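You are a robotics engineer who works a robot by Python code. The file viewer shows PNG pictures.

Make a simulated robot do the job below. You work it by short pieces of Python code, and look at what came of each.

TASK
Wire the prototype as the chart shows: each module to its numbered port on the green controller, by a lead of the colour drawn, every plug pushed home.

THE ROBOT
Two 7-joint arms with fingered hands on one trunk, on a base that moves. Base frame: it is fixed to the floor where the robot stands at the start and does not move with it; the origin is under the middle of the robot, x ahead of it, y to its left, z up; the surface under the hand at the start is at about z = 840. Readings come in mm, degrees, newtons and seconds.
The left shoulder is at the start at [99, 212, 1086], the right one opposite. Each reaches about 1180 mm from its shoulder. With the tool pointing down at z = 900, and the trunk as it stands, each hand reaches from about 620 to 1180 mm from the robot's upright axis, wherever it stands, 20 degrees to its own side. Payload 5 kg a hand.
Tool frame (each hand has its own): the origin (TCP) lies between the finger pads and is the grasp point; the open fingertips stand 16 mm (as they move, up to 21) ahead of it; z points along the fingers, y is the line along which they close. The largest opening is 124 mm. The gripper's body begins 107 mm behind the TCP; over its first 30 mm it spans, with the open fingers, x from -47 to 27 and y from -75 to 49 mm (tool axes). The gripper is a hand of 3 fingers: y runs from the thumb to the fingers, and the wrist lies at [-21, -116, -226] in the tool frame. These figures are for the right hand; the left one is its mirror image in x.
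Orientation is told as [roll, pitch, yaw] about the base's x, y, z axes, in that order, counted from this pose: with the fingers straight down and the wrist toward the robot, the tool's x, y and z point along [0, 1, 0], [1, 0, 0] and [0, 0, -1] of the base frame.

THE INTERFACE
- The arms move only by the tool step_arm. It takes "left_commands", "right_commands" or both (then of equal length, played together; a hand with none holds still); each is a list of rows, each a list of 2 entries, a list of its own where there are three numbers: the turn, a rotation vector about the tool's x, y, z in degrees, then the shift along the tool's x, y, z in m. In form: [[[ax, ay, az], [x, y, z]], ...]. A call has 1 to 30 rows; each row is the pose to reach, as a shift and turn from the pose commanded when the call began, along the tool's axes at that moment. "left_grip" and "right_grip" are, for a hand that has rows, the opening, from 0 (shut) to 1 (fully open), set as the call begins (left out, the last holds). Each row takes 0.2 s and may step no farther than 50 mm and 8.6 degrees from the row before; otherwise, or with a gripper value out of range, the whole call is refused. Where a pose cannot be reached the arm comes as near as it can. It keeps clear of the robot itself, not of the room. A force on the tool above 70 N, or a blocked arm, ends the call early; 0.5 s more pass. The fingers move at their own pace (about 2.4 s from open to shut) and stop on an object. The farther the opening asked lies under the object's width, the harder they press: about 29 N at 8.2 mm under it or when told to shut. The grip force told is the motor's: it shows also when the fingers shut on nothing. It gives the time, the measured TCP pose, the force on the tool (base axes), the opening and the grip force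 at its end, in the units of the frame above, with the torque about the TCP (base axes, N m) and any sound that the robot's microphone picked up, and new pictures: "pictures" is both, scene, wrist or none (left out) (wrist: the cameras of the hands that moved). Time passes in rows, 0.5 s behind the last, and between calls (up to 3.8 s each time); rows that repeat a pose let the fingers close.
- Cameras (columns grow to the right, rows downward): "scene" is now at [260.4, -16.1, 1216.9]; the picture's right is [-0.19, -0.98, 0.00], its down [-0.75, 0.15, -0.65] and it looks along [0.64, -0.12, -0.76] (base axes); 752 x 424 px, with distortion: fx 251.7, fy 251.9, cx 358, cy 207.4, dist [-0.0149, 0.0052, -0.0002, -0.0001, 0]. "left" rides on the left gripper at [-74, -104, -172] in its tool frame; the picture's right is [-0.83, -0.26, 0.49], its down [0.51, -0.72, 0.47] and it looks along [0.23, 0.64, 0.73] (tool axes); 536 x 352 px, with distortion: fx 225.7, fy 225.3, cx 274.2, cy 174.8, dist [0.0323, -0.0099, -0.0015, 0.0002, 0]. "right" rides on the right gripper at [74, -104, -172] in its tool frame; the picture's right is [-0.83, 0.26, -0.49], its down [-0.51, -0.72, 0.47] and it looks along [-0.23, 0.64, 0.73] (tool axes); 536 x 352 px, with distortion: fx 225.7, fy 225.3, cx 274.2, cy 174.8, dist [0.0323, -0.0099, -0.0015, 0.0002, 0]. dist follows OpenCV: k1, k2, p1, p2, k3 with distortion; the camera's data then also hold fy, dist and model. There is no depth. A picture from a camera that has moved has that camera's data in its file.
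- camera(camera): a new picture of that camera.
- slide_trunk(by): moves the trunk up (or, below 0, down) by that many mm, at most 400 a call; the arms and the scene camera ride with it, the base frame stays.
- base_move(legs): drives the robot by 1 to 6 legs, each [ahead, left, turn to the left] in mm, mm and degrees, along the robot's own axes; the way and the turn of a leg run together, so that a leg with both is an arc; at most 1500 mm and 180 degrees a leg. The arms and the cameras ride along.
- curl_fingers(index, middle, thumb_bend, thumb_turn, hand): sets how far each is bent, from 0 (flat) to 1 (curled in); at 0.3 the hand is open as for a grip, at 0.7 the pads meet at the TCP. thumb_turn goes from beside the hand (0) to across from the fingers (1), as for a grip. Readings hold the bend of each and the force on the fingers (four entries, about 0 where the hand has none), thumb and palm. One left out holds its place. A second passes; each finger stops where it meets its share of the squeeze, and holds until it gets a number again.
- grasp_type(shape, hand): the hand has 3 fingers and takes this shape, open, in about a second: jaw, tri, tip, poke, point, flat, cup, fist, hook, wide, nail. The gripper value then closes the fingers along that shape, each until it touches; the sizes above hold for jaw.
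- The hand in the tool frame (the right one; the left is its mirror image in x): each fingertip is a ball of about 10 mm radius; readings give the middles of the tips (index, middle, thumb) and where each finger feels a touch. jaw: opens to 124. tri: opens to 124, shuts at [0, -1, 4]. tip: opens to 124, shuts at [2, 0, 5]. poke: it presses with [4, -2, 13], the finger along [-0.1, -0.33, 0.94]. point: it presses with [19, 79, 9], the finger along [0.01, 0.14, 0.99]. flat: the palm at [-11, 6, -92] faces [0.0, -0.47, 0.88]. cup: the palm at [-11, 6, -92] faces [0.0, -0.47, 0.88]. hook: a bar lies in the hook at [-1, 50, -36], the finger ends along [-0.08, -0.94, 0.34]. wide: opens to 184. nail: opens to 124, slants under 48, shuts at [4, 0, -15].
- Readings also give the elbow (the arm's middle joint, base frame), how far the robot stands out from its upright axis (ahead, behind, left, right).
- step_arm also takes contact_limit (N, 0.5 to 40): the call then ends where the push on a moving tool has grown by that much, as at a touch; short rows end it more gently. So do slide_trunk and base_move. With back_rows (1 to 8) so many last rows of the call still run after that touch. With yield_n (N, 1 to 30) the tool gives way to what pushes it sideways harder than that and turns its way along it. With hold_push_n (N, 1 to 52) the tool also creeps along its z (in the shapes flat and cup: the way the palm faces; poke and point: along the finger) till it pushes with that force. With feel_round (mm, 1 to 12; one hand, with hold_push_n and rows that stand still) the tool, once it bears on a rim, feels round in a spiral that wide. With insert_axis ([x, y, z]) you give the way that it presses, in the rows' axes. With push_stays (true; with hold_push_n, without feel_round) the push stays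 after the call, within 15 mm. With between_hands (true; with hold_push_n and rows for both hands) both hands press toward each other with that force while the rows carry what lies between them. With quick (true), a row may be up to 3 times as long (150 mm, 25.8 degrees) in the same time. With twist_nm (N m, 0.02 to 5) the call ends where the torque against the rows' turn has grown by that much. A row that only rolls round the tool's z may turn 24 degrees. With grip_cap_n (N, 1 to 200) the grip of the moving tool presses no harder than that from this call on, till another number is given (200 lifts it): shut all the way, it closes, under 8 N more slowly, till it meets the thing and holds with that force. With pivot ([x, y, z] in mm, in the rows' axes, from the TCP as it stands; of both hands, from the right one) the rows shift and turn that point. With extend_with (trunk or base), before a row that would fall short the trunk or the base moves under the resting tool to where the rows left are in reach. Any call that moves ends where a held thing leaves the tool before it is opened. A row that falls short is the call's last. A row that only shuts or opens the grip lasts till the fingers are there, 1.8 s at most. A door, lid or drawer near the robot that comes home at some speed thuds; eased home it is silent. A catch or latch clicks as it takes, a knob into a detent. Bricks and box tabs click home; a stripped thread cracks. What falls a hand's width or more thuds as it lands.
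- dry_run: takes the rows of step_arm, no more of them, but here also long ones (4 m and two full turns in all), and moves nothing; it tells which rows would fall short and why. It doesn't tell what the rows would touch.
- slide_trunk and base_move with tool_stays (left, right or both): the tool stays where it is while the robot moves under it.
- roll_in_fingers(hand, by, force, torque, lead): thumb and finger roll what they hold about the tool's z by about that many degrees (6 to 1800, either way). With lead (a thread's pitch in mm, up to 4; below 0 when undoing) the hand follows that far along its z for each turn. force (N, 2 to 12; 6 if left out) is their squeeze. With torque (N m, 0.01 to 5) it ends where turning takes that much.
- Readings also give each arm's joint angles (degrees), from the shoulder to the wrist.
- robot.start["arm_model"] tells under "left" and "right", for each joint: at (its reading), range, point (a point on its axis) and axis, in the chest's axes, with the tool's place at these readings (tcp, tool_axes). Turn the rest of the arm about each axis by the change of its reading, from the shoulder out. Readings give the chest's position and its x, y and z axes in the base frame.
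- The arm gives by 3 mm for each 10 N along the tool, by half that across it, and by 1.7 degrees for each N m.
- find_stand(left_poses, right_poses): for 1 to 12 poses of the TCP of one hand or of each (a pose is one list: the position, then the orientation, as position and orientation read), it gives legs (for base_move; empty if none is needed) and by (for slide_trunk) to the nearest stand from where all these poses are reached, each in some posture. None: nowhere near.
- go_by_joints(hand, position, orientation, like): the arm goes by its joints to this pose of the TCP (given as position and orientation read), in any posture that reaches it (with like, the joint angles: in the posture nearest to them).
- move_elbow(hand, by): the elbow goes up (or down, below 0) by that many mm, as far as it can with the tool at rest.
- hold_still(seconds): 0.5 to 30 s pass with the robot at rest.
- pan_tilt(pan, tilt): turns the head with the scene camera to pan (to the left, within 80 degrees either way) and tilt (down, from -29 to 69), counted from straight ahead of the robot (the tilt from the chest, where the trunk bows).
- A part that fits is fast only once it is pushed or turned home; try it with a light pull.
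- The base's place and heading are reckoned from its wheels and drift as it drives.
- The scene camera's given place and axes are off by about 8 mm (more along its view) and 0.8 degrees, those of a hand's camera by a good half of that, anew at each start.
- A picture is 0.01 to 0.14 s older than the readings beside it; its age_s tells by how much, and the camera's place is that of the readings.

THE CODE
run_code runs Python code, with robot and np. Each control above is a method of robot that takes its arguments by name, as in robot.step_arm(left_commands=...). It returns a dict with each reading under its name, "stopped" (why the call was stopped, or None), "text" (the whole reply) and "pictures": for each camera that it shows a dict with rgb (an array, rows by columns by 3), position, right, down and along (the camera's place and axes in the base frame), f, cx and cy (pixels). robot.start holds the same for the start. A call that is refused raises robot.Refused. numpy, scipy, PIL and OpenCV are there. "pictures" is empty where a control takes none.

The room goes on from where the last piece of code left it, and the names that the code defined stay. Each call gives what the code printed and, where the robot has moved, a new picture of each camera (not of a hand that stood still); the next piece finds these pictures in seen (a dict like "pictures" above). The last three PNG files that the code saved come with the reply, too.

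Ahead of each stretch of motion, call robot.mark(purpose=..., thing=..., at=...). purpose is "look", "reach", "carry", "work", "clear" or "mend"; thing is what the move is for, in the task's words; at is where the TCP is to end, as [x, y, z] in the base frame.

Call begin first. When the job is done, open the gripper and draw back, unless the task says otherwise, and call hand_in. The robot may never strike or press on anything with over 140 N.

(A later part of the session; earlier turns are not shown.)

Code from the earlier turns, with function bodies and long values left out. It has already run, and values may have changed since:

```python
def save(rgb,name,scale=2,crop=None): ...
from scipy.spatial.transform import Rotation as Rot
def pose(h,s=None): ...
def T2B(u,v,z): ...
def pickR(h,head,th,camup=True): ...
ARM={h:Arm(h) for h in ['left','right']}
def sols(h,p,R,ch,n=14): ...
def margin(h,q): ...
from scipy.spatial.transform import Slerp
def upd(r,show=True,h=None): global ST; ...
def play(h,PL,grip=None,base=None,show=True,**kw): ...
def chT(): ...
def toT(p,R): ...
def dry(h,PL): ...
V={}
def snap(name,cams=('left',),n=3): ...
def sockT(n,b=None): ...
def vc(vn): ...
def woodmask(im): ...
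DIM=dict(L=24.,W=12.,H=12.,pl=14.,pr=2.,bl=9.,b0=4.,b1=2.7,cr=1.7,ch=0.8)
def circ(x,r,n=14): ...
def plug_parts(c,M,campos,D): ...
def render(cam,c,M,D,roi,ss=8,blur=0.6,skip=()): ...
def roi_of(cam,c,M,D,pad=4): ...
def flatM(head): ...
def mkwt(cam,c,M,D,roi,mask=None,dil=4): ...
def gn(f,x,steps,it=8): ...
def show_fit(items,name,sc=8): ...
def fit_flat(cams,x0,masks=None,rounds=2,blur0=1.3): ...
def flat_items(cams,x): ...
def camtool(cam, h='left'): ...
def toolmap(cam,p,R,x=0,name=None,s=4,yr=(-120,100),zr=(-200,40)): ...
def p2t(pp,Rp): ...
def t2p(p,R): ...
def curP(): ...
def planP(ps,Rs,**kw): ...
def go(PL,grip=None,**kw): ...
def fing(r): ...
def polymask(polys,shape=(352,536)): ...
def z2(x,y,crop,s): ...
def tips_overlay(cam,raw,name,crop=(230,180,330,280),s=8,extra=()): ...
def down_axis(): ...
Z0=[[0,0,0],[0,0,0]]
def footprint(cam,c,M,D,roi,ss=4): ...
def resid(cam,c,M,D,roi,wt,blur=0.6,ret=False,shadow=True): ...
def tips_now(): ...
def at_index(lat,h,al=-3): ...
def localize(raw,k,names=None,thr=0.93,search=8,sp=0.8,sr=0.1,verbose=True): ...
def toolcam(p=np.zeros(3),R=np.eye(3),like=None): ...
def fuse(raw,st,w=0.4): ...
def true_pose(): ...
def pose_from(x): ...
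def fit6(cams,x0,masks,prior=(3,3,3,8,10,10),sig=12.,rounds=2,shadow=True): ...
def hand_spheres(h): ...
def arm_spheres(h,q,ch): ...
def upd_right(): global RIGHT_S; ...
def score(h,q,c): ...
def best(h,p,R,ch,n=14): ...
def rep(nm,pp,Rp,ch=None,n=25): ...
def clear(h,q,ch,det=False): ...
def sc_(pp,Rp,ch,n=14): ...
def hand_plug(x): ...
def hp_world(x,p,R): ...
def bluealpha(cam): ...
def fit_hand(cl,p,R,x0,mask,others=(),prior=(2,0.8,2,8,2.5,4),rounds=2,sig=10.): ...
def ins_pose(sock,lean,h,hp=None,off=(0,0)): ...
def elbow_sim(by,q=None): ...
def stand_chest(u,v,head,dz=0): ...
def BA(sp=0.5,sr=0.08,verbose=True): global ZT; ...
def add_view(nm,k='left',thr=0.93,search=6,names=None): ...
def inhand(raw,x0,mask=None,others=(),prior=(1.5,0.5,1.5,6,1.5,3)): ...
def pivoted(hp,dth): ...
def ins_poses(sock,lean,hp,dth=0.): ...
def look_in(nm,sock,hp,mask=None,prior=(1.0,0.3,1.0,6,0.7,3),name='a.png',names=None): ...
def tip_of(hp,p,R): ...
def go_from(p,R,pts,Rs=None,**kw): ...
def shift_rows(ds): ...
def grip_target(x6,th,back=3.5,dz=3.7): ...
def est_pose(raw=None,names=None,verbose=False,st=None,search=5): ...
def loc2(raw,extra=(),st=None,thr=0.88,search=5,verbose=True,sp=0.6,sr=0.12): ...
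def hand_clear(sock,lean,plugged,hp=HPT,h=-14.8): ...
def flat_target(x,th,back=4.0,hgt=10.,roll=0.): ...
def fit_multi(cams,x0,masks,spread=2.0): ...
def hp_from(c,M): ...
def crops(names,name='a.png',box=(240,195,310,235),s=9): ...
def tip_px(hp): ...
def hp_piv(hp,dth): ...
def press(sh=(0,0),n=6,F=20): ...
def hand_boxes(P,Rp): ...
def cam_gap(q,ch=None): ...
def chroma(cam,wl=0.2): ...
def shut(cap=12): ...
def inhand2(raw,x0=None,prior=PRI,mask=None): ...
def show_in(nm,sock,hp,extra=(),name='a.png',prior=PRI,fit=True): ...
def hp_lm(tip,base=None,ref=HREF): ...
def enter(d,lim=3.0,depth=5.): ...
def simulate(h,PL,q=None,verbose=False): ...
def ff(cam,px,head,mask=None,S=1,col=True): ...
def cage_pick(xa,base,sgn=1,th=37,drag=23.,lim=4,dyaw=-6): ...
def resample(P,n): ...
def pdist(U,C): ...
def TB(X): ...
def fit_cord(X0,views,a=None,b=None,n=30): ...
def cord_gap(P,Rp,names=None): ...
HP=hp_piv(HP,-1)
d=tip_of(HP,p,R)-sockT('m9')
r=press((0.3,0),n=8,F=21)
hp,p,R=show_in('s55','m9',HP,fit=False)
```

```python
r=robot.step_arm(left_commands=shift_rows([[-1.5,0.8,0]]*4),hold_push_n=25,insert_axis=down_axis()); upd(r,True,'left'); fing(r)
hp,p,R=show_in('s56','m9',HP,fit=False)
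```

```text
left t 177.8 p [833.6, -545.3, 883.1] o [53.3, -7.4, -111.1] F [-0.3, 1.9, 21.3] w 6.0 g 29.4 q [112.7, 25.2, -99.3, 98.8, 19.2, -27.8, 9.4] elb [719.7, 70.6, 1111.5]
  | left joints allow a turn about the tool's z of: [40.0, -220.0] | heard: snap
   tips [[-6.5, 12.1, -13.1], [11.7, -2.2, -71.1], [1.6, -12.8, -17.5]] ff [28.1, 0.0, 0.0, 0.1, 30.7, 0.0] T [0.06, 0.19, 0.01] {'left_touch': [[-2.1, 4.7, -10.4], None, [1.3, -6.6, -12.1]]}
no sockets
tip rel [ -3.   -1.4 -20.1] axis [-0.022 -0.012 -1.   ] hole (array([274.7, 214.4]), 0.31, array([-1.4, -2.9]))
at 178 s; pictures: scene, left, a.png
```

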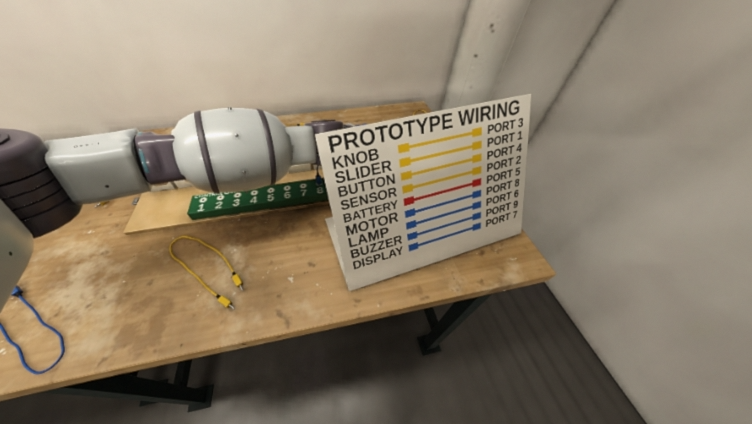

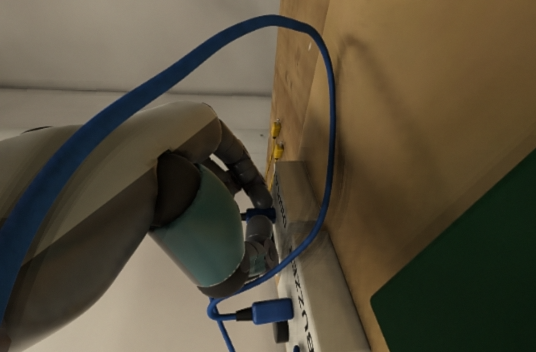

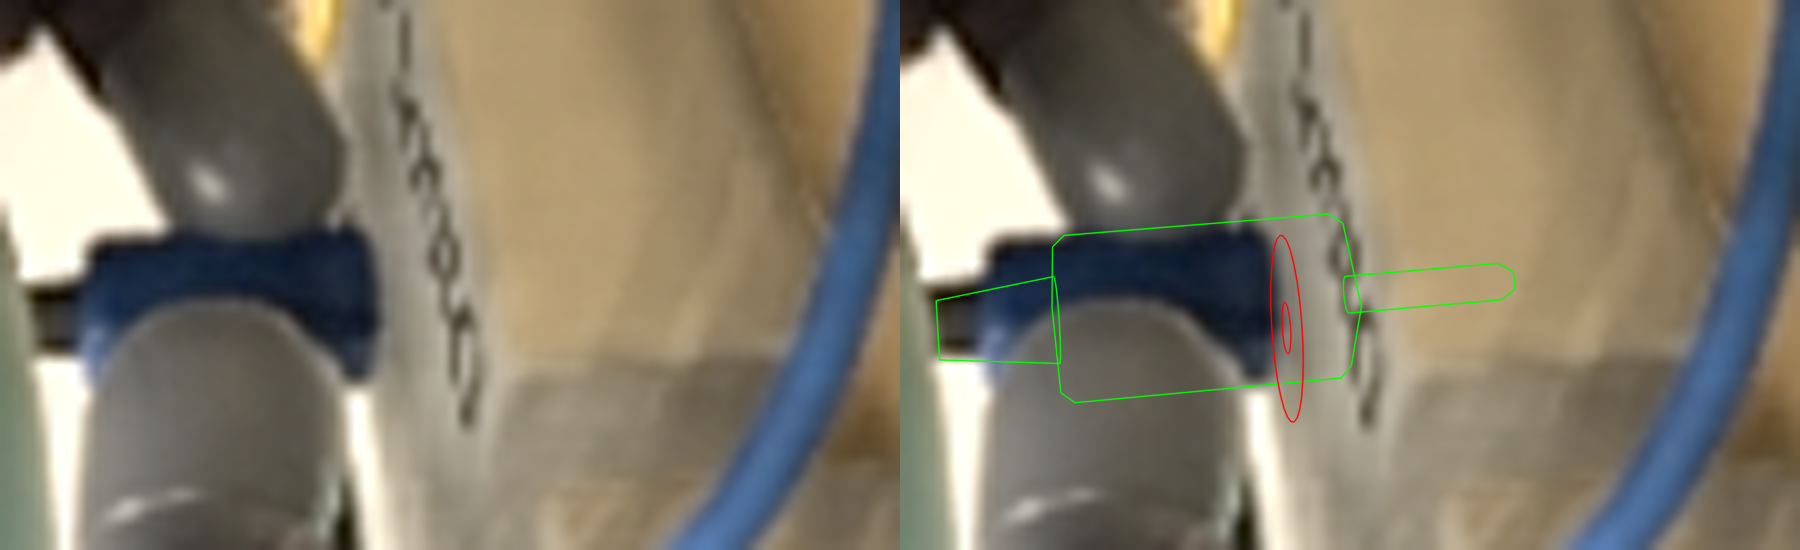

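```python
robot.mark(purpose='work',thing='blue plug in the DISPLAY socket (light pull)',at=(pose('left')[0]+[0,0,14]).tolist())
r=robot.step_arm(left_commands=shift_rows([[0,0,8],[0,0,14.5]])); upd(r,True,'left')
raw=snap('s57',('left','right'),4); save(raw['rgb'],'a.png',9,(225,180,335,345))
cR=localize(V['s57_right'],'right',thr=0.85)
xb=ff(cR,(70*6+968,130*6+425),-60,None,6); print(xb.round(1)); show_fit(flat_items([cR],xb),'b.png')
for th in (25,37): rep('U%d'%th,[xb[0],xb[1],851],pickR('left',xb[2],th,True),n=12)
```

```text
left t 178.5 p [834.6, -547.5, 884.9] o [53.0, -7.3, -111.0] F [-3.8, 1.2, -1.0] w 5.0 g 28.9 q [113.4, 25.2, -99.6, 99.0, 20.2, -28.0, 9.1] elb [719.4, 68.3, 1114.0]
  | left joints allow a turn about the tool's z of: [40.0, -220.0]
right ['m1', 'm2', 'm3', 'm4', 'm5'] n [-0.17  0.42  0.08 -0.14  0.05  0.01] rms 0.07
[ 282.9 -300.6  -64.5]
U25 67 q[116, 3, -103, 60, 48, -58, 113] {'table': 52, 'boxes': 38, 'feat': 43, 'plugs': 48}
U37 42 q[113, 8, -99, 66, 37, -51, 125] {'table': 45, 'boxes': 32, 'feat': 25, 'plugs': 17}
at 179 s; pictures: scene, a.png, b.png
```

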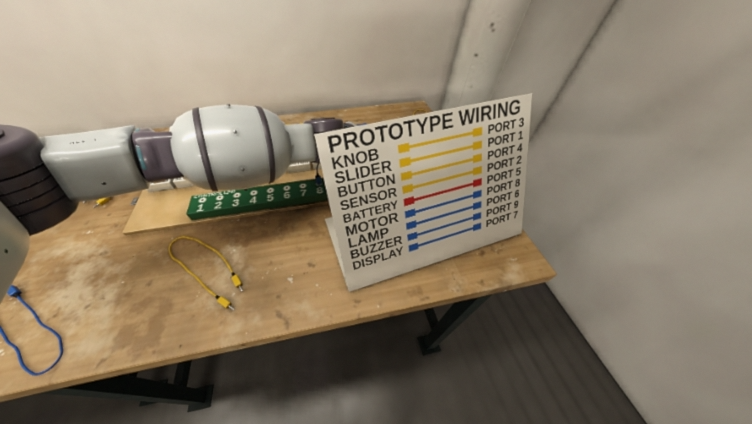

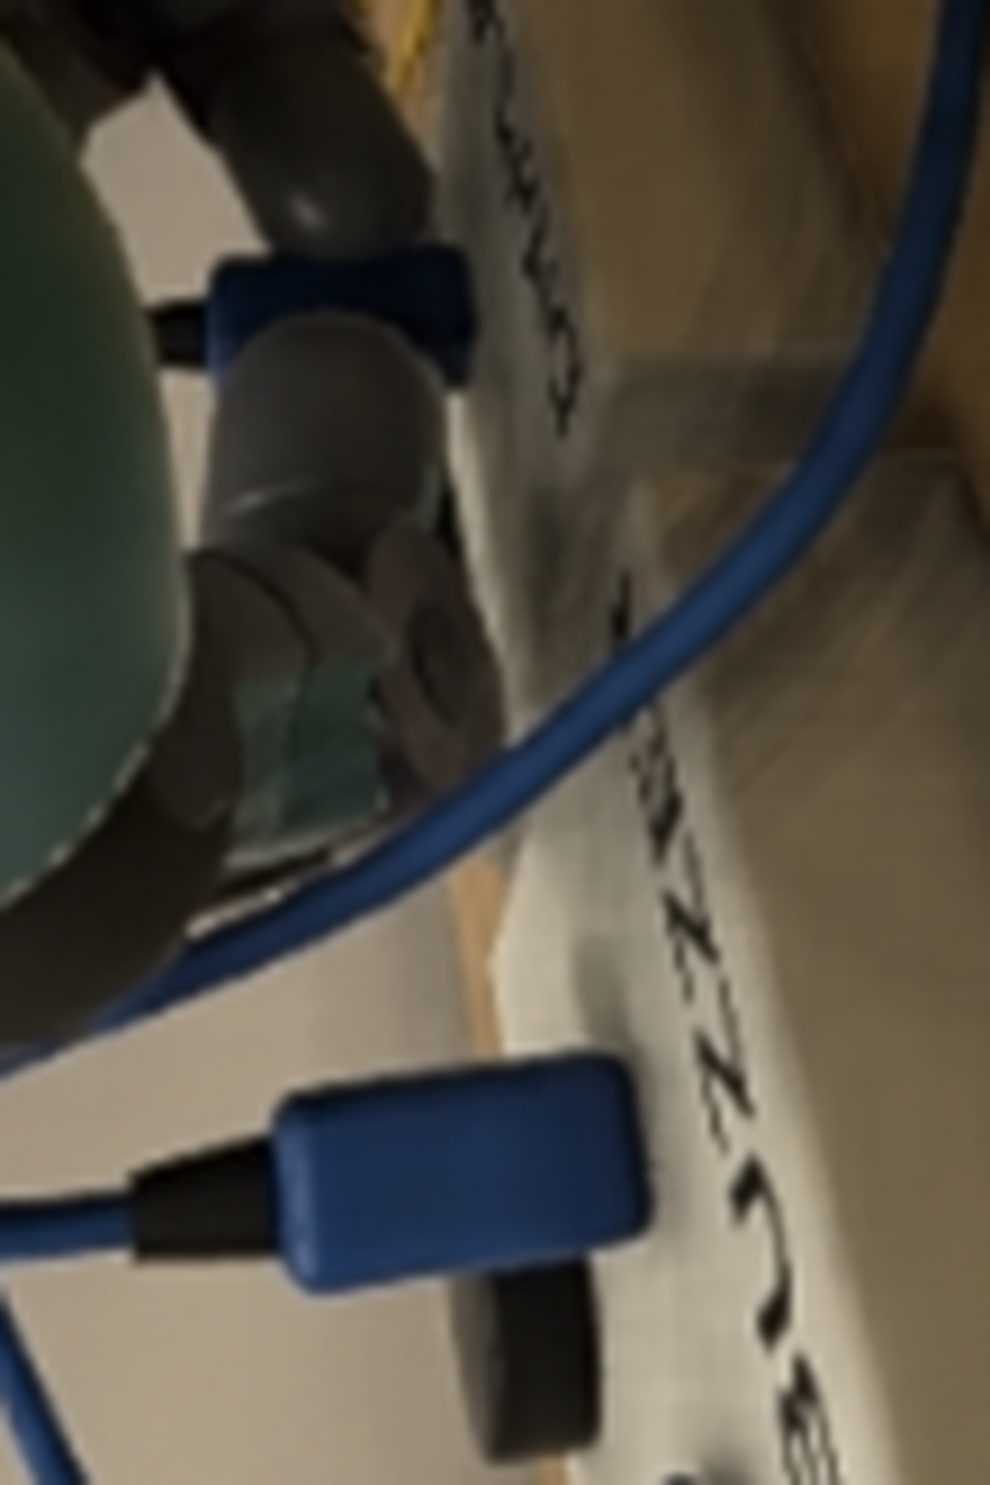

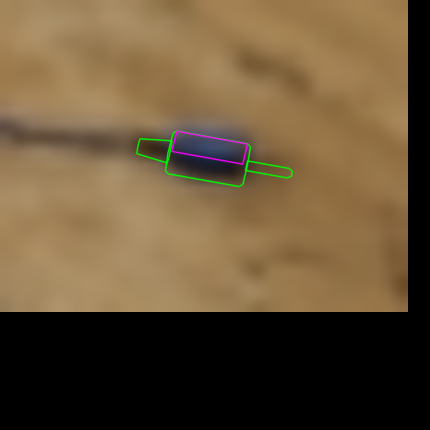

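```python
P,Rp=flat_target(xb,34,back=3.3,hgt=9); Ph=P+[0,0,10]-28*Rp[:,2]
p0,R0_=curP(); PLUGGED=['p9','m8','m6','p8']
PL=planP([p0,p0-40*R0_[:,2]+[0,0,10],np.array([95,-290,1030.]),np.array([250,-300,1020.]),Ph+[0,0,40],Ph],[R0_,R0_,Rp,Rp],ts=[0,0.15,0.85,1],step=40)
qq=simulate('left',PL,verbose=True); PLUGGED.append('m9')
qq=simulate('left',planP([Ph,P],[Rp,Rp]),qq,True)
```

```text
0 [ 120. -290.  900.] [ 115.   26. -100.  101.   21.  -30.    9.] 0.0 103 {'chart': 47, 'table': 71, 'boxes': 15, 'feat': 36, 'plugs': 14}
1 [ 106. -289.  934.] [118.  27. -99. 105.  24. -32.  10.] 0.0 103 {'chart': 23, 'boxes': 49, 'feat': 65, 'plugs': 30}
2 [ 104. -289.  947.] [115.  27. -95. 106.  23. -36.  15.] 0.0 102 {'chart': 15, 'boxes': 60, 'feat': 77, 'plugs': 40}
3 [ 104. -289.  961.] [114.  27. -92. 107.  23. -40.  19.] 0.0 100 {'chart': 7, 'boxes': 72, 'feat': 88, 'plugs': 51}
4 [ 105. -289.  976.] [112.  27. -88. 107.  23. -44.  24.] 0.0 99 {'chart': -1, 'boxes': 85, 'plugs': 63}
5 [ 109. -289.  988.] [111.  26. -85. 107.  23. -47.  29.] 0.0 96 {'chart': -5, 'boxes': 97, 'plugs': 73}
6 [ 116. -289.  998.] [110.  25. -83. 106.  22. -51.  34.] 0.0 93 {'chart': -3, 'plugs': 80}
7 [ 126. -290. 1006.] [109.  24. -80. 105.  22. -54.  38.] 0.0 90 {'chart': 3, 'plugs': 85}
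8 [ 140. -291. 1011.] [107.  23. -78. 103.  22. -56.  43.] 0.0 87 {'chart': 14, 'plugs': 89}
9 [ 156. -292. 1013.] [106.  21. -76. 100.  22. -58.  47.] 0.0 83 {'chart': 24, 'plugs': 93}
10 [ 176. -294. 1013.] [105.  19. -74.  97.  22. -59.  51.] 0.0 79 {'chart': 31, 'plugs': 96}
11 [ 198. -295. 1011.] [104.  17. -72.  93.  22. -61.  55.] 0.0 74 {'chart': 41}
12 [ 216. -296. 1006.] [103.  16. -70.  89.  21. -62.  59.] 0.0 69 {'chart': 51}
13 [ 232. -297. 1000.] [102.  14. -68.  86.  21. -63.  63.] 0.0 64 {'chart': 60}
14 [ 245. -297.  992.] [101.  12. -66.  83.  20. -64.  68.] 0.0 58 {'chart': 62}
15 [ 256. -296.  982.] [100.  11. -64.  80.  20. -66.  72.] 0.0 52 {'chart': 65, 'boxes': 93, 'feat': 96}
16 [ 263. -295.  970.] [ 99.   9. -63.  78.  19. -67.  77.] 0.0 46 {'chart': 68, 'table': 94, 'boxes': 86, 'feat': 91, 'plugs': 98}
17 [ 267. -293.  957.] [ 98.   8. -61.  76.  19. -69.  81.] 0.0 39 {'chart': 71, 'table': 82, 'boxes': 79, 'feat': 84, 'plugs': 86}
18 [ 270. -291.  942.] [ 96.   7. -59.  75.  19. -70.  86.] 0.0 33 {'chart': 75, 'table': 71, 'boxes': 72, 'feat': 77, 'plugs': 75}
19 [ 272. -290.  928.] [ 95.   6. -57.  73.  18. -72.  91.] 0.0 27 {'chart': 79, 'table': 59, 'boxes': 65, 'feat': 71, 'plugs': 64}
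20 [ 275. -288.  908.] [ 93.   5. -56.  72.  18. -72.  94.] 0.0 23 {'chart': 86, 'table': 47, 'boxes': 56, 'feat': 63, 'plugs': 49}
21 [ 277. -286.  881.] [ 92.   5. -57.  70.  17. -69.  95.] 0.0 19 {'chart': 96, 'table': 36, 'boxes': 45, 'feat': 49, 'plugs': 30}
22 [ 278. -286.  868.] [ 91.   5. -57.  70.  16. -68.  95.] 0.0 18 {'table': 30, 'boxes': 39, 'feat': 41, 'plugs': 21}
n 23 q_end [ 91.   5. -57.  70.  16. -68.  95.] elbowT [-188.  104.  961.] err 0.0 margin 28 cam 99 jump 5 {'chart': -5, 'table': 30, 'wall': 130, 'boxes': 15, 'feat': 36, 'plugs': 14}
0 [ 281. -293.  851.] [ 91.   4. -58.  68.  16. -67.  95.] 0.0 15 {'table': 25, 'boxes': 32, 'feat': 37, 'plugs': 8}
1 [ 285. -300.  835.] [ 90.   3. -58.  65.  15. -65.  96.] 0.0 13 {'table': 21, 'boxes': 24, 'feat': 28, 'plugs': -5}
n 2 q_end [ 90.   3. -58.  65.  15. -65.  96.] elbowT [-192.   86.  954.] err 0.0 margin 999 cam 99 jump 2 {'chart': 104, 'table': 21, 'wall': 124, 'boxes': 24, 'feat': 28, 'plugs': -5}
at 179 s; pictures: none, as the robot has not moved
```

```python
def sim_joint(q0,q1,n=12,verbose=False):
    ch=chT(); worst={}
    for t in np.linspace(0,1,n):
        q_=np.array(q0)+(np.array(q1)-q0)*t; p,R,P_,A=ARM['left'].fk(q_,ch); c=clear('left',q_,ch,True)
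        for k in c: worst[k]=min(worst.get(k,1e9),c[k])
        if verbose: print(t.round(2),t2p(p,R)[0].round(),cam_gap(q_),{k:int(v) for k,v in c.items() if v<80})
    print('joint path',{k:int(v) for k,v in worst.items() if v<150})
PLUGGED=['p9','m8','m6','p8']
Rm=Slerp([0,1],Rot.from_matrix([R0_,Rp]))(0.25).as_matrix(); A1=np.array([165,-296,1005.])
PL=planP([p0,p0-28*R0_[:,2]+[0,0,14],np.array([110,-292,975.]),A1],[R0_,R0_,Rm],ts=[0,0.3,1],step=30)
qq=simulate('left',PL,verbose=True); PLUGGED.append('m9')
for sol in sorted(sols('left',*p2t(Ph,Rp),chT(),16),key=lambda s:s[0]):
    c=clear('left',sol,chT(),True); qf=ARM['left'].ik(*p2t(P,Rp),chT(),sol,40)[0]; cf=clear('left',qf,chT(),True)
    print(sol.round(),cam_gap(sol),cam_gap(qf),int(ARM['left'].fk(sol,chT())[2][3][2]),int(margin('left',qf)),{k:int(v) for k,v in cf.items() if v<60})
```

```text
0 [ 124. -290.  897.] [ 115.   26. -100.  101.   21.  -29.    9.] 0.0 102 {'chart': 51, 'table': 67, 'boxes': 12, 'feat': 30, 'plugs': 13}
1 [ 115. -290.  922.] [117.  26. -99. 103.  23. -31.  10.] 0.0 103 {'chart': 34, 'table': 92, 'boxes': 37, 'feat': 51, 'plugs': 19}
2 [ 116. -291.  937.] [115.  27. -96. 104.  23. -34.  14.] 0.0 102 {'chart': 26, 'boxes': 50, 'feat': 61, 'plugs': 28}
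3 [ 121. -292.  951.] [113.  26. -92. 103.  23. -37.  18.] 0.0 101 {'chart': 23, 'boxes': 62, 'feat': 70, 'plugs': 38}
4 [ 134. -293.  966.] [113.  25. -89. 102.  24. -40.  22.] 0.0 99 {'chart': 27, 'boxes': 76, 'feat': 76, 'plugs': 48}
5 [ 154. -294.  982.] [112.  24. -87.  99.  25. -42.  26.] 0.0 97 {'chart': 39, 'boxes': 90, 'feat': 83, 'plugs': 61}
6 [ 170. -295.  991.] [112.  23. -85.  97.  26. -42.  27.] 0.0 96 {'chart': 47, 'boxes': 99, 'feat': 90, 'plugs': 71}
7 [ 178. -296.  996.] [112.  23. -85.  96.  26. -42.  28.] 0.0 96 {'chart': 50, 'feat': 94, 'plugs': 77}
n 8 q_end [112.  23. -85.  96.  26. -42.  28.] elbowT [-163.  241. 1113.] err 0.0 margin 40 cam 99 jump 4 {'chart': 23, 'table': 67, 'boxes': 12, 'feat': 30, 'plugs': 13}
[ 74. -23.  -7.  70. -20. -67.  56.] (75, -81) (70, -85) 883 0 {'chart': -42, 'table': -56, 'boxes': -2, 'feat': 28, 'plugs': -12}
[ 74. -22.  -8.  70. -19. -67.  57.] (74, -82) (70, -85) 882 0 {'chart': -38, 'table': -57, 'boxes': -2, 'feat': 28, 'plugs': -13}
[ 74. -22.  -8.  70. -19. -67.  58.] (73, -82) (69, -86) 881 0 {'chart': -35, 'table': -57, 'boxes': -3, 'feat': 28, 'plugs': -14}
[ 75. -18. -14.  70. -15. -69.  62.] (68, -87) (63, -90) 878 4 {'chart': -5, 'table': -61, 'boxes': -5, 'feat': 28, 'plugs': -21}
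[ 85.  -0. -43.  70.   7. -70.  85.] (35, -104) (30, -106) 917 20 {'table': -21, 'boxes': 3, 'feat': 28, 'plugs': -25}
[ 89.   4. -52.  70.  13. -69.  92.] (24, -107) (19, -108) 944 24 {'table': 5, 'boxes': 15, 'feat': 28, 'plugs': -13}
[ 91.   5. -56.  70.  16. -68.  94.] (19, -108) (14, -109) 957 25 {'table': 18, 'boxes': 23, 'feat': 28, 'plugs': -6}
[ 95.   7. -63.  70.  20. -67.  99.] (11, -110) (6, -110) 982 27 {'table': 44, 'boxes': 32, 'feat': 28, 'plugs': 5}
[ 97.   8. -68.  70.  23. -66. 102.] (6, -110) (1, -110) 1000 28 {'table': 46, 'boxes': 32, 'feat': 28, 'plugs': 14}
[100.   9. -73.  70.  26. -65. 105.] (4, -110) (5, -110) 1019 29 {'table': 46, 'boxes': 32, 'feat': 28, 'plugs': 21}
[106.  11. -83.  70.  32. -61. 112.] (15, -109) (17, -109) 1061 30 {'table': 46, 'boxes': 32, 'feat': 28, 'plugs': 21}
[107.  11. -85.  70.  33. -61. 113.] (16, -109) (19, -108) 1067 31 {'table': 46, 'boxes': 32, 'feat': 28, 'plugs': 21}
[ 123.    8. -113.   70.   48.  -49.  129.] (47, -99) (49, -99) 1186 28 {'table': 46, 'boxes': 32, 'feat': 28, 'plugs': 21}
[ 128.    6. -121.   70.   52.  -45.  134.] (55, -95) (57, -94) 1219 25 {'table': 46, 'boxes': 32, 'feat': 28, 'plugs': 21}
at 179 s; pictures: none, as the robot has not moved
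```

```python
Ph=P+[0,0,18]-28*Rp[:,2]
qh=ARM['left'].ik(*p2t(Ph,Rp),chT(),np.array([117,10,-100,70,42,-55,122.]),40)[0]; print(qh.round(),ARM['left'].fk(qh,chT())[2][3].round())
sim_joint(qq,qh,12,True)
```

```text
[ 117.   10. -100.   70.   42.  -55.  122.] [-138.  141. 1140.]
0.0 [ 165. -296. 1005.] (96, -54) {'chart': 50, 'plugs': 70}
0.09 [ 172. -299.  988.] (90, -63) {'chart': 53, 'feat': 77, 'plugs': 54}
0.18 [ 179. -301.  973.] (83, -72) {'chart': 56, 'boxes': 71, 'feat': 61, 'plugs': 41}
0.27 [ 187. -303.  959.] (75, -80) {'chart': 61, 'boxes': 58, 'feat': 48, 'plugs': 31}
0.36 [ 195. -304.  947.] (66, -88) {'chart': 66, 'boxes': 46, 'feat': 36, 'plugs': 28}
0.45 [ 204. -304.  935.] (56, -95) {'chart': 72, 'boxes': 36, 'feat': 26, 'plugs': 30}
0.55 [ 214. -303.  925.] (45, -100) {'chart': 78, 'boxes': 28, 'feat': 19, 'plugs': 31}
0.64 [ 225. -301.  916.] (34, -105) {'boxes': 22, 'feat': 16, 'plugs': 34}
0.73 [ 236. -299.  908.] (24, -107) {'boxes': 22, 'feat': 20, 'plugs': 40}
0.82 [ 248. -294.  901.] (20, -108) {'boxes': 27, 'feat': 29, 'plugs': 49}
0.91 [ 261. -289.  896.] (24, -108) {'boxes': 37, 'feat': 39, 'plugs': 59}
1.0 [ 274. -282.  891.] (33, -105) {'boxes': 48, 'feat': 46, 'plugs': 56}
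joint path {'chart': 50, 'table': 87, 'wall': 130, 'boxes': 22, 'feat': 16, 'plugs': 28}
at 179 s; pictures: none, as the robot has not moved
```

```python
A1=np.array([185,-298,1015.]); Rm=Slerp([0,1],Rot.from_matrix([R0_,Rp]))(0.3).as_matrix()
PLUGGED=['p9','m8','m6','p8']
PL=planP([p0,p0-26*R0_[:,2]+[0,0,16],np.array([115,-292,980.]),A1],[R0_,R0_,Rm],ts=[0,0.3,1],step=30)
qq=simulate('left',PL); PLUGGED.append('m9')
qe=elbow_sim(120,qq); print(qe.round(),{k:int(v) for k,v in clear('left',qe,chT(),True).items() if v<100})
Ph=P+[0,0,10]-28*Rp[:,2]
PL2=planP([A1,np.array([265,-300,1010.]),Ph+[0,0,40],Ph],[Rm,Rp,Rp],ts=[0,0.8,1],step=40)
q2=simulate('left',PL2,qe); q3=simulate('left',planP([Ph,P],[Rp,Rp]),q2)
```

```text
n 9 q_end [111.  21. -82.  93.  27. -44.  32.] elbowT [-159.  228. 1108.] err 0.0 margin 41 cam 99 jump 4 {'chart': 24, 'table': 68, 'boxes': 12, 'feat': 30, 'plugs': 13}
[ 128.   20. -104.   93.   24.  -37.   55.] {'chart': 68, 'plugs': 82}
n 15 q_end [105.  10. -81.  70.  31. -62. 110.] elbowT [-154.  141. 1052.] err 0.0 margin 33 cam 99 jump 5 {'chart': 71, 'table': 79, 'wall': 130, 'boxes': 42, 'feat': 41, 'plugs': 48}
n 2 q_end [103.   8. -82.  65.  29. -59. 111.] elbowT [-157.  119. 1038.] err 0.0 margin 999 cam 99 jump 2 {'chart': 102, 'table': 46, 'wall': 124, 'boxes': 32, 'feat': 28, 'plugs': 21}
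at 179 s; pictures: none, as the robot has not moved
```

```python
robot.mark(purpose='clear',thing='blue plug in the DISPLAY socket',at=PL[-1][0].tolist())
r=robot.step_arm(left_commands=[Z0],left_grip=22/124); upd(r,True,'left')
r=go(PL,contact_limit=None) if False else go(PL)
robot.mark(purpose='reach',thing='free plug of the blue lead in DISPLAY',at=PL2[-1][0].tolist())
r=robot.move_elbow(hand='left',by=140); upd(r,True,'left')
snap('s58',('right',),3); save(V['s58_right']['rgb'],'b.png',6,(70,130,310,280))
cR=localize(V['s58_right'],'right',thr=0.85)
q2=simulate('left',PL2)
```

```text
left t 180.2 p [835.1, -547.8, 886.0] o [53.2, -7.3, -111.2] F [-0.4, 0.0, 0.4] w 25.0 g 0.0 q [113.2, 25.2, -99.4, 99.1, 19.9, -28.3, 9.1] elb [717.9, 70.9, 1114.9]
  | left joints allow a turn about the tool's z of: [40.0, -220.0]
left t 182.7 p [896.2, -574.4, 1005.5] o [29.4, -26.6, -76.2] F [-0.6, 0.1, 1.2] w 23.1 g 0.0 q [111.1, 20.9, -82.1, 92.7, 26.6, -44.7, 31.8] elb [716.8, 35.8, 1108.2]
  | left joints allow a turn about the tool's z of: [190.0, -140.0]
left t 184.2 p [898.5, -573.7, 1007.5] o [29.6, -26.9, -76.2] F [-0.7, 0.9, 0.2] w 23.1 g 0.1 q [130.0, 19.7, -106.3, 92.8, 23.4, -36.8, 57.7] elb [717.8, 24.6, 1237.0]
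right ['p1', 'p3', 'p4', 'p5', 'p6', 'p7'] n [-0.11 -0.25  0.18  0.03  0.03  0.01] rms 0.04
n 15 q_end [107.  11. -84.  70.  33. -62. 112.] elbowT [-149.  144. 1062.] err 0.0 margin 34 cam 99 jump 5 {'chart': 72, 'table': 79, 'wall': 130, 'boxes': 42, 'feat': 41, 'plugs': 48}
at 184 s; pictures: scene, left, b.png
```

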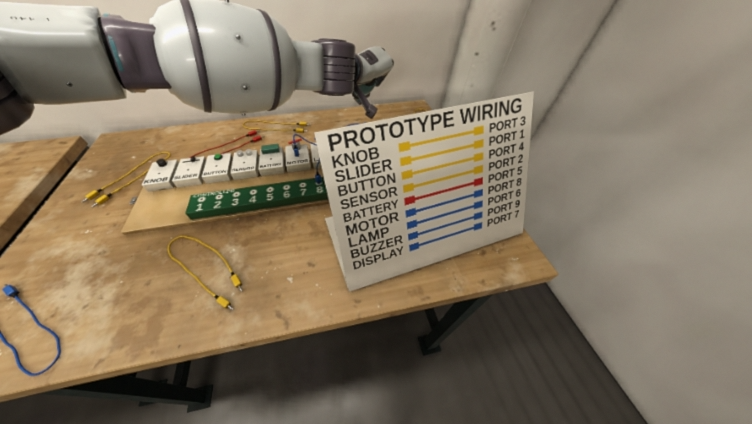

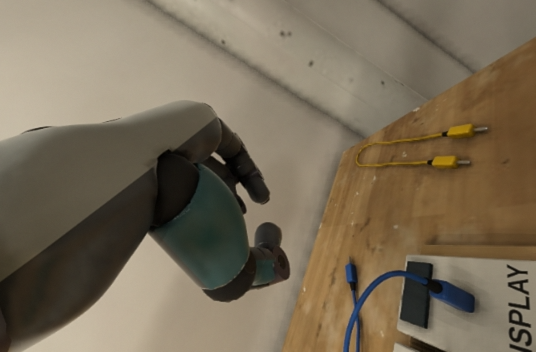

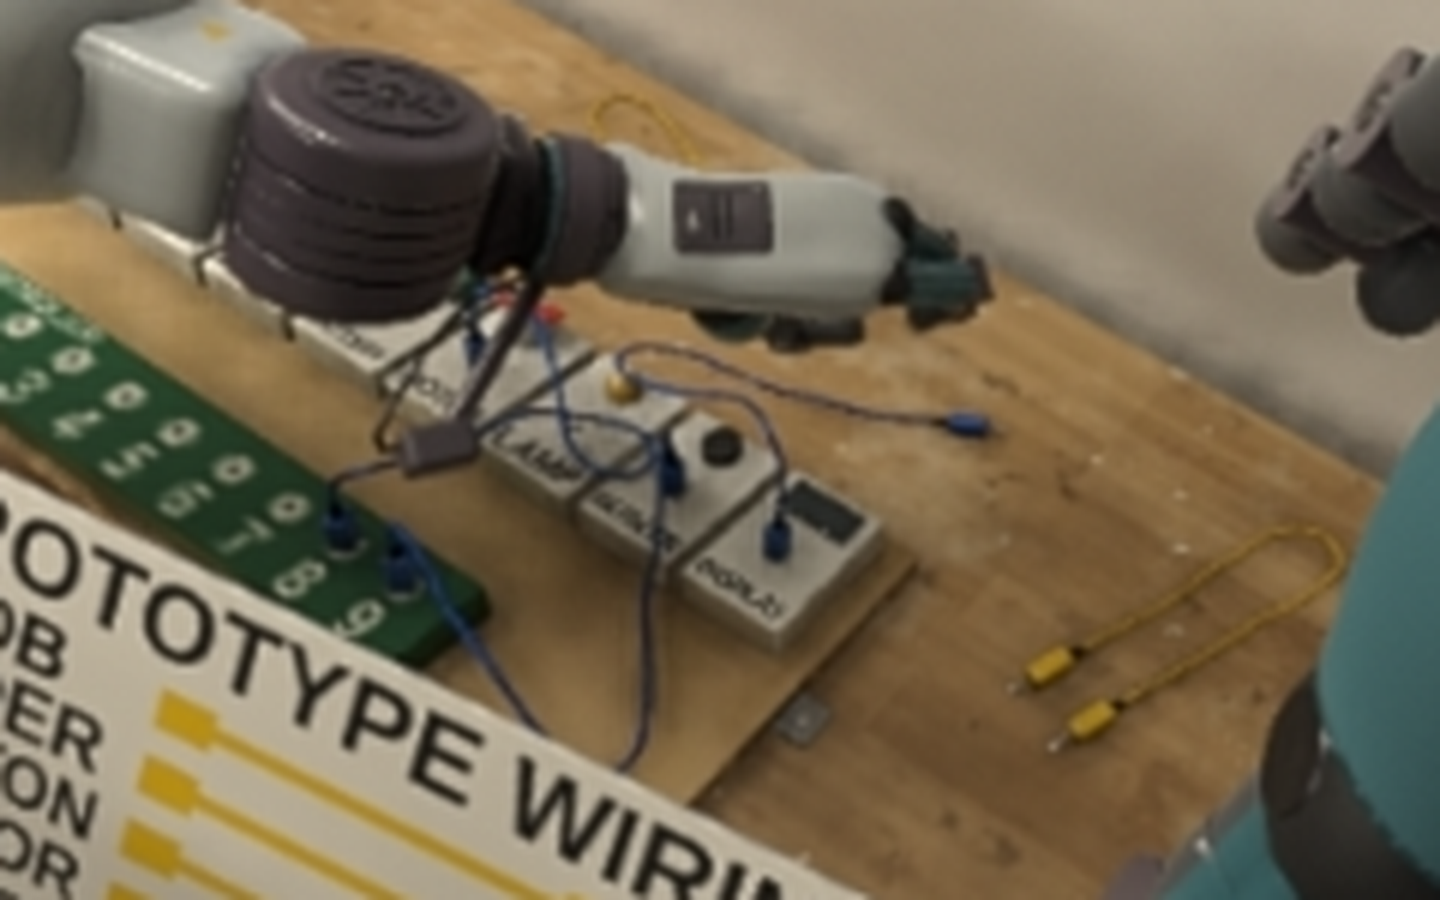

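```python
raw=snap('s58',('left',),3); pB,RB,cl=loc2(raw)
x6=fit6([chroma(cl),chroma(cR)],[xb[0],xb[1],847,xb[2],0,0],[None,None],prior=(4,4,1,12,4,20),rounds=3,shadow=False,sig=6); print(x6.round(1)); show_fit([(c_,*pose_from(x6),DIM) for c_ in (cl,cR)],'a.png')
xb=x6[[0,1,3]]
P,Rp=flat_target([xb[0],xb[1],xb[2]+3],34,back=3.3,hgt=9); Ph=P+[0,0,8]-24*Rp[:,2]; p0,R0_=t2p(*toT(pB,RB))
PL2=planP([p0,np.array([265,-300,1010.]),Ph+[0,0,40],Ph],[R0_,Rp,Rp],ts=[0,0.8,1],step=40)
q2=simulate('left',PL2); simulate('left',planP([Ph,P],[Rp,Rp]),q2)
```

```text
no sockets
[ 286.9 -299.8  846.6  -64.2    4.    26.8]
n 16 q_end [106.   9. -83.  69.  30. -64. 115.] elbowT [-150.  132. 1055.] err 0.0 margin 32 cam 99 jump 4 {'chart': 72, 'table': 74, 'wall': 128, 'boxes': 42, 'feat': 42, 'plugs': 44}
n 2 q_end [105.   7. -83.  65.  29. -61. 115.] elbowT [-152.  113. 1043.] err 0.0 margin 999 cam 99 jump 2 {'chart': 101, 'table': 46, 'wall': 122, 'boxes': 35, 'feat': 30, 'plugs': 24}
at 184 s; pictures: a.png
```

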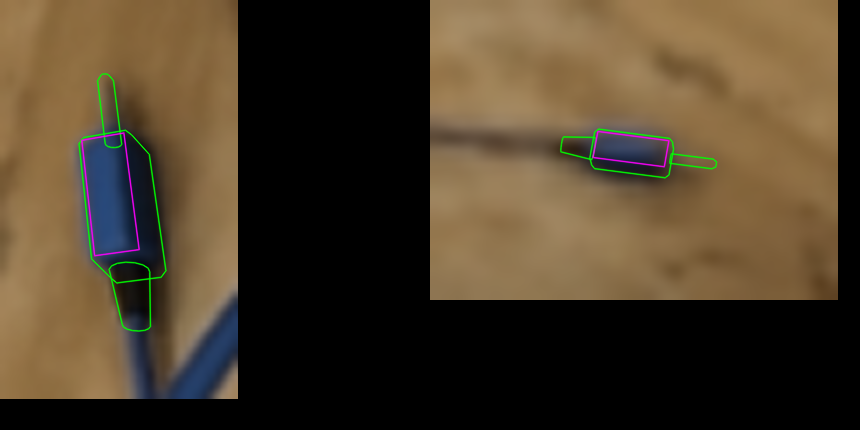

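```python
r=play('left',PL2,base=(pB,RB)); fing(r)
raw=snap('s59',('left','right'),3); save(raw['rgb'],'a.png',6,(190,150,350,300)); save(V['s59_right']['rgb'],'b.png',6,(70,130,310,280))
```

```text
left t 187.9 p [979.2, -589.1, 862.2] o [-34.1, -0.2, 14.6] F [-0.3, -0.7, 0.2] w 23.1 g 0.1 q [105.4, 9.2, -82.6, 68.5, 30.4, -63.5, 114.3] elb [693.9, -57.2, 1054.4]
  | left joints allow a turn about the tool's z of: [140.0, -80.0]
   tips [[-4.9, 20.9, -15.1], [13.7, -4.4, -57.2], [-2.9, -21.8, -15.8]] ff [0.1, 0.1, 0.0, 0.0, 0.1, 0.1] T [-0.01, 0.04, 0.02] {}
at 188 s; pictures: scene, left, a.png, b.png
```

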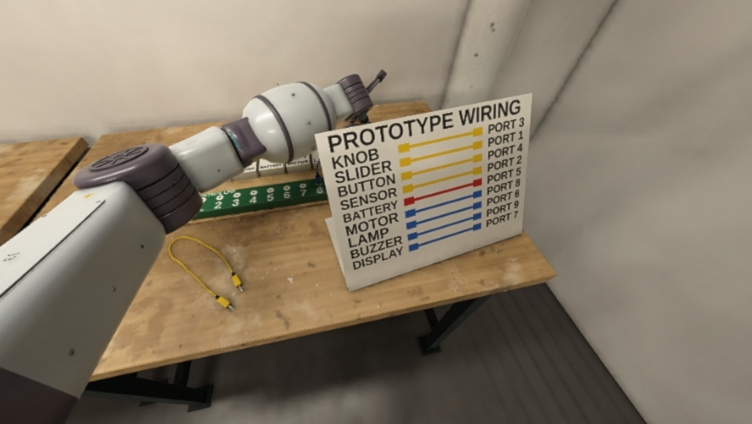

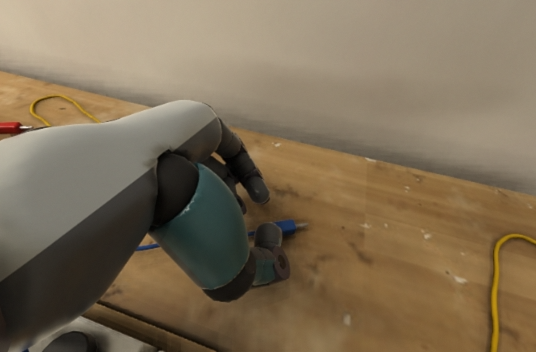

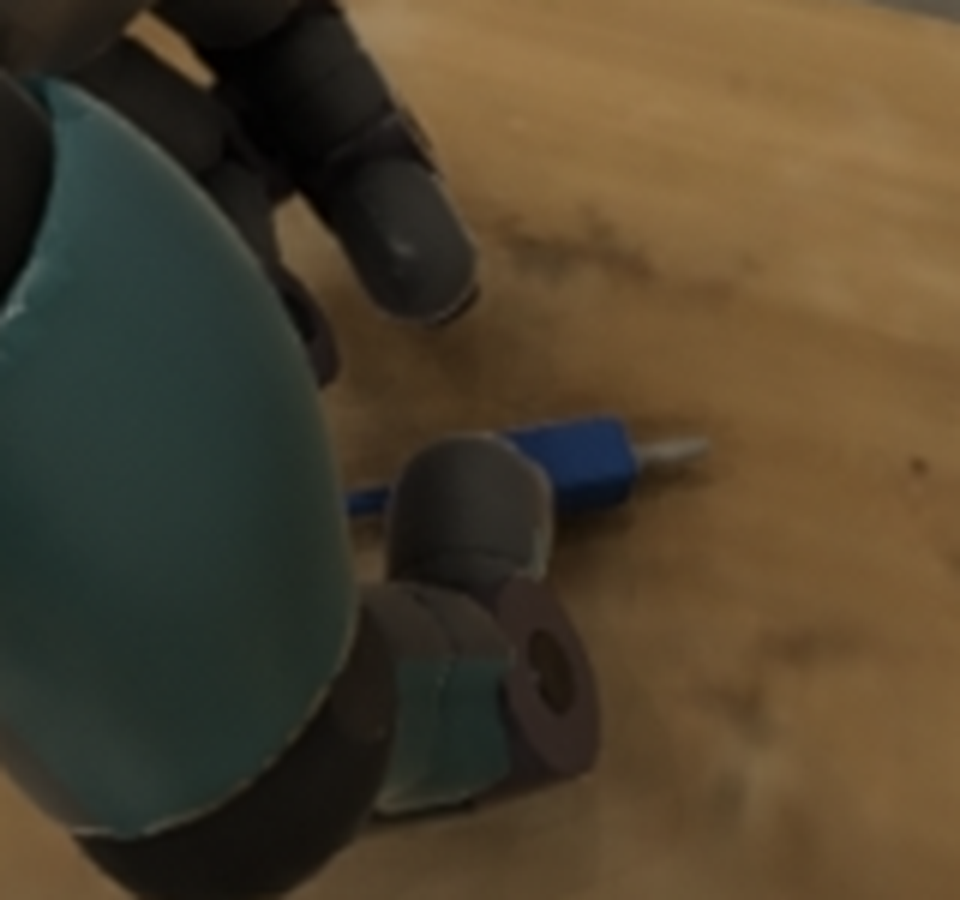

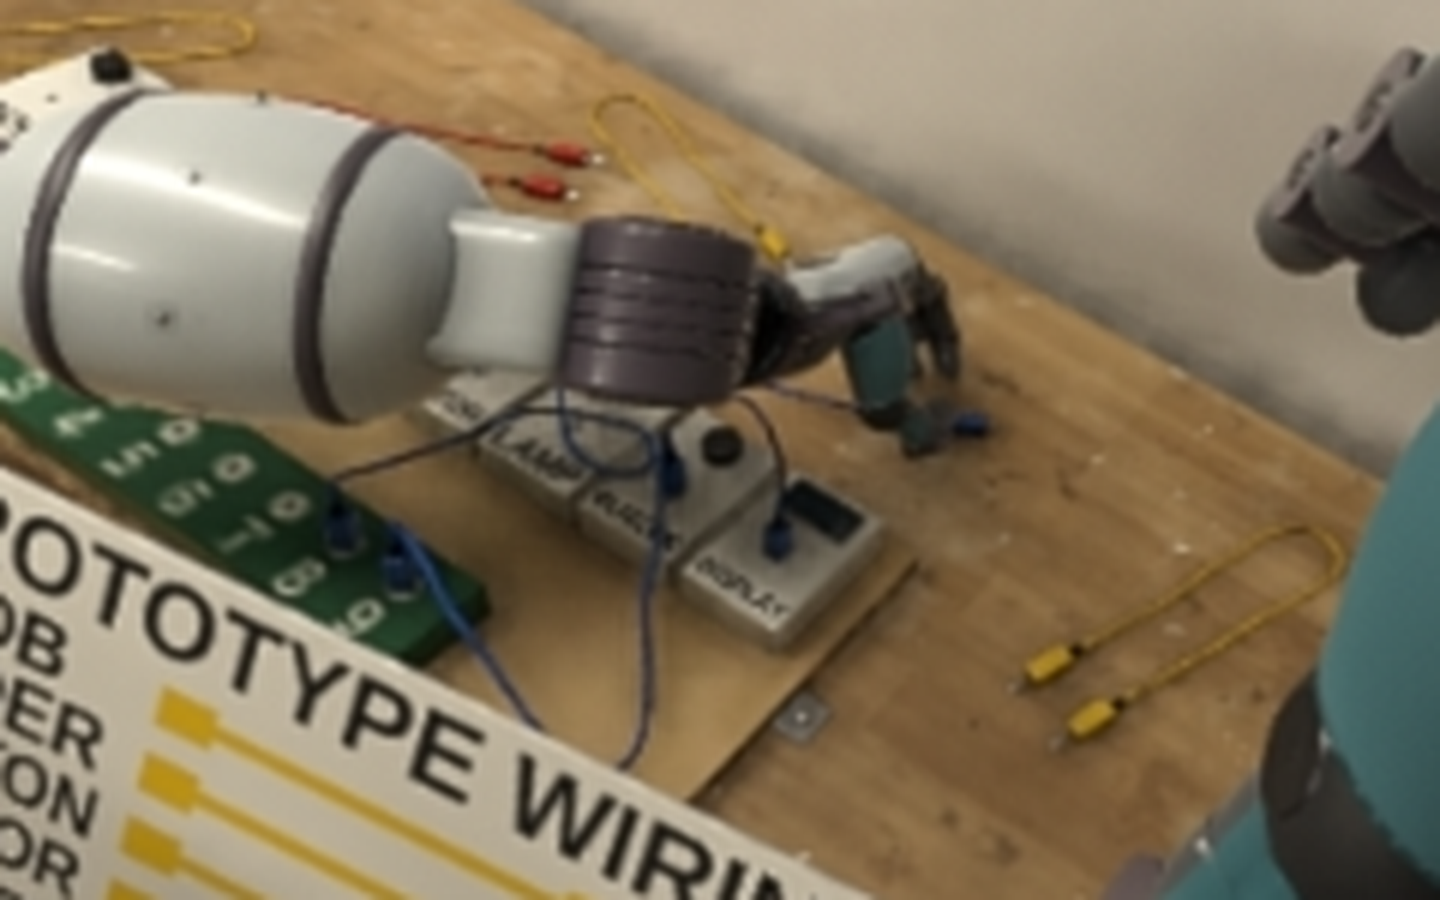

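```python
pB,RB,cl=loc2(raw); cr=(190,150)
MK_H=polymask([[z2(*p_,cr,6) for p_ in [(380,600),(385,480),(430,430),(500,425),(558,480),(558,600)]],[z2(*p_,cr,6) for p_ in [(250,200),(345,330),(335,400),(365,600),(100,600)]],[z2(*p_,cr,6) for p_ in [(325,240),(380,325),(450,332),(488,300),(480,220)]]])
xb,e=fit_flat([chroma(cl)],xb,[MK_H]); print(xb.round(1)); show_fit(flat_items([cl],xb),'b.png')
def plain_pick(x,base,th=35,lim=3.5,grip=None,hgt=8.5):
    P,Rp=flat_target([x[0],x[1],x[2]+3],th,back=3.3,hgt=hgt); p0,R0_=t2p(*toT(*base))
    PL=planP([p0,P+[0,0,6]-6*Rp[:,2],P],[R0_,Rp,Rp],ts=[0,0.6,1],step=10); simulate('left',PL)
    r=play('left',PL,grip,base=base,contact_limit=lim); fing(r); return r
r=plain_pick(xb,(pB,RB),34)
raw=snap('s60',('left',),3); save(raw['rgb'],'a.png',5,(190,150,350,300))
```

```text
no sockets
[ 285.6 -299.5  -60.8]
n 5 q_end [104.   6. -83.  64.  27. -64. 118.] elbowT [-153.  105. 1044.] err 0.0002 margin 29 cam 99 jump 1 {'chart': 96, 'table': 46, 'wall': 126, 'boxes': 34, 'feat': 27, 'plugs': 24}
left t 190.0 p [983.1, -601.7, 837.2] o [-34.1, -0.6, 18.1] F [1.1, 0.2, -0.9] w 23.1 g 0.1 q [103.7, 5.9, -82.5, 64.0, 27.0, -64.2, 117.2] elb [683.5, -83.8, 1043.7]
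STOPPED: stopped in row 5 (left hand): the force on the tool changed by as much as was asked; the commanded pose now lies on the row's line, as far along as the tool got
  | left joints allow a turn about the tool's z of: [140.0, -70.0] | stopped in row 5 (left hand): the force on the tool changed by as much as was asked; the commanded pose now lies on the row's line, as far along as the tool got
   tips [[-4.9, 20.9, -15.1], [13.7, -4.4, -57.2], [-3.5, -20.9, -16.5]] ff [0.0, 0.0, 0.0, 0.0, 0.2, 0.0] T [-0.01, 0.03, 0.01] {}
at 190 s; pictures: scene, left, b.png, a.png
```

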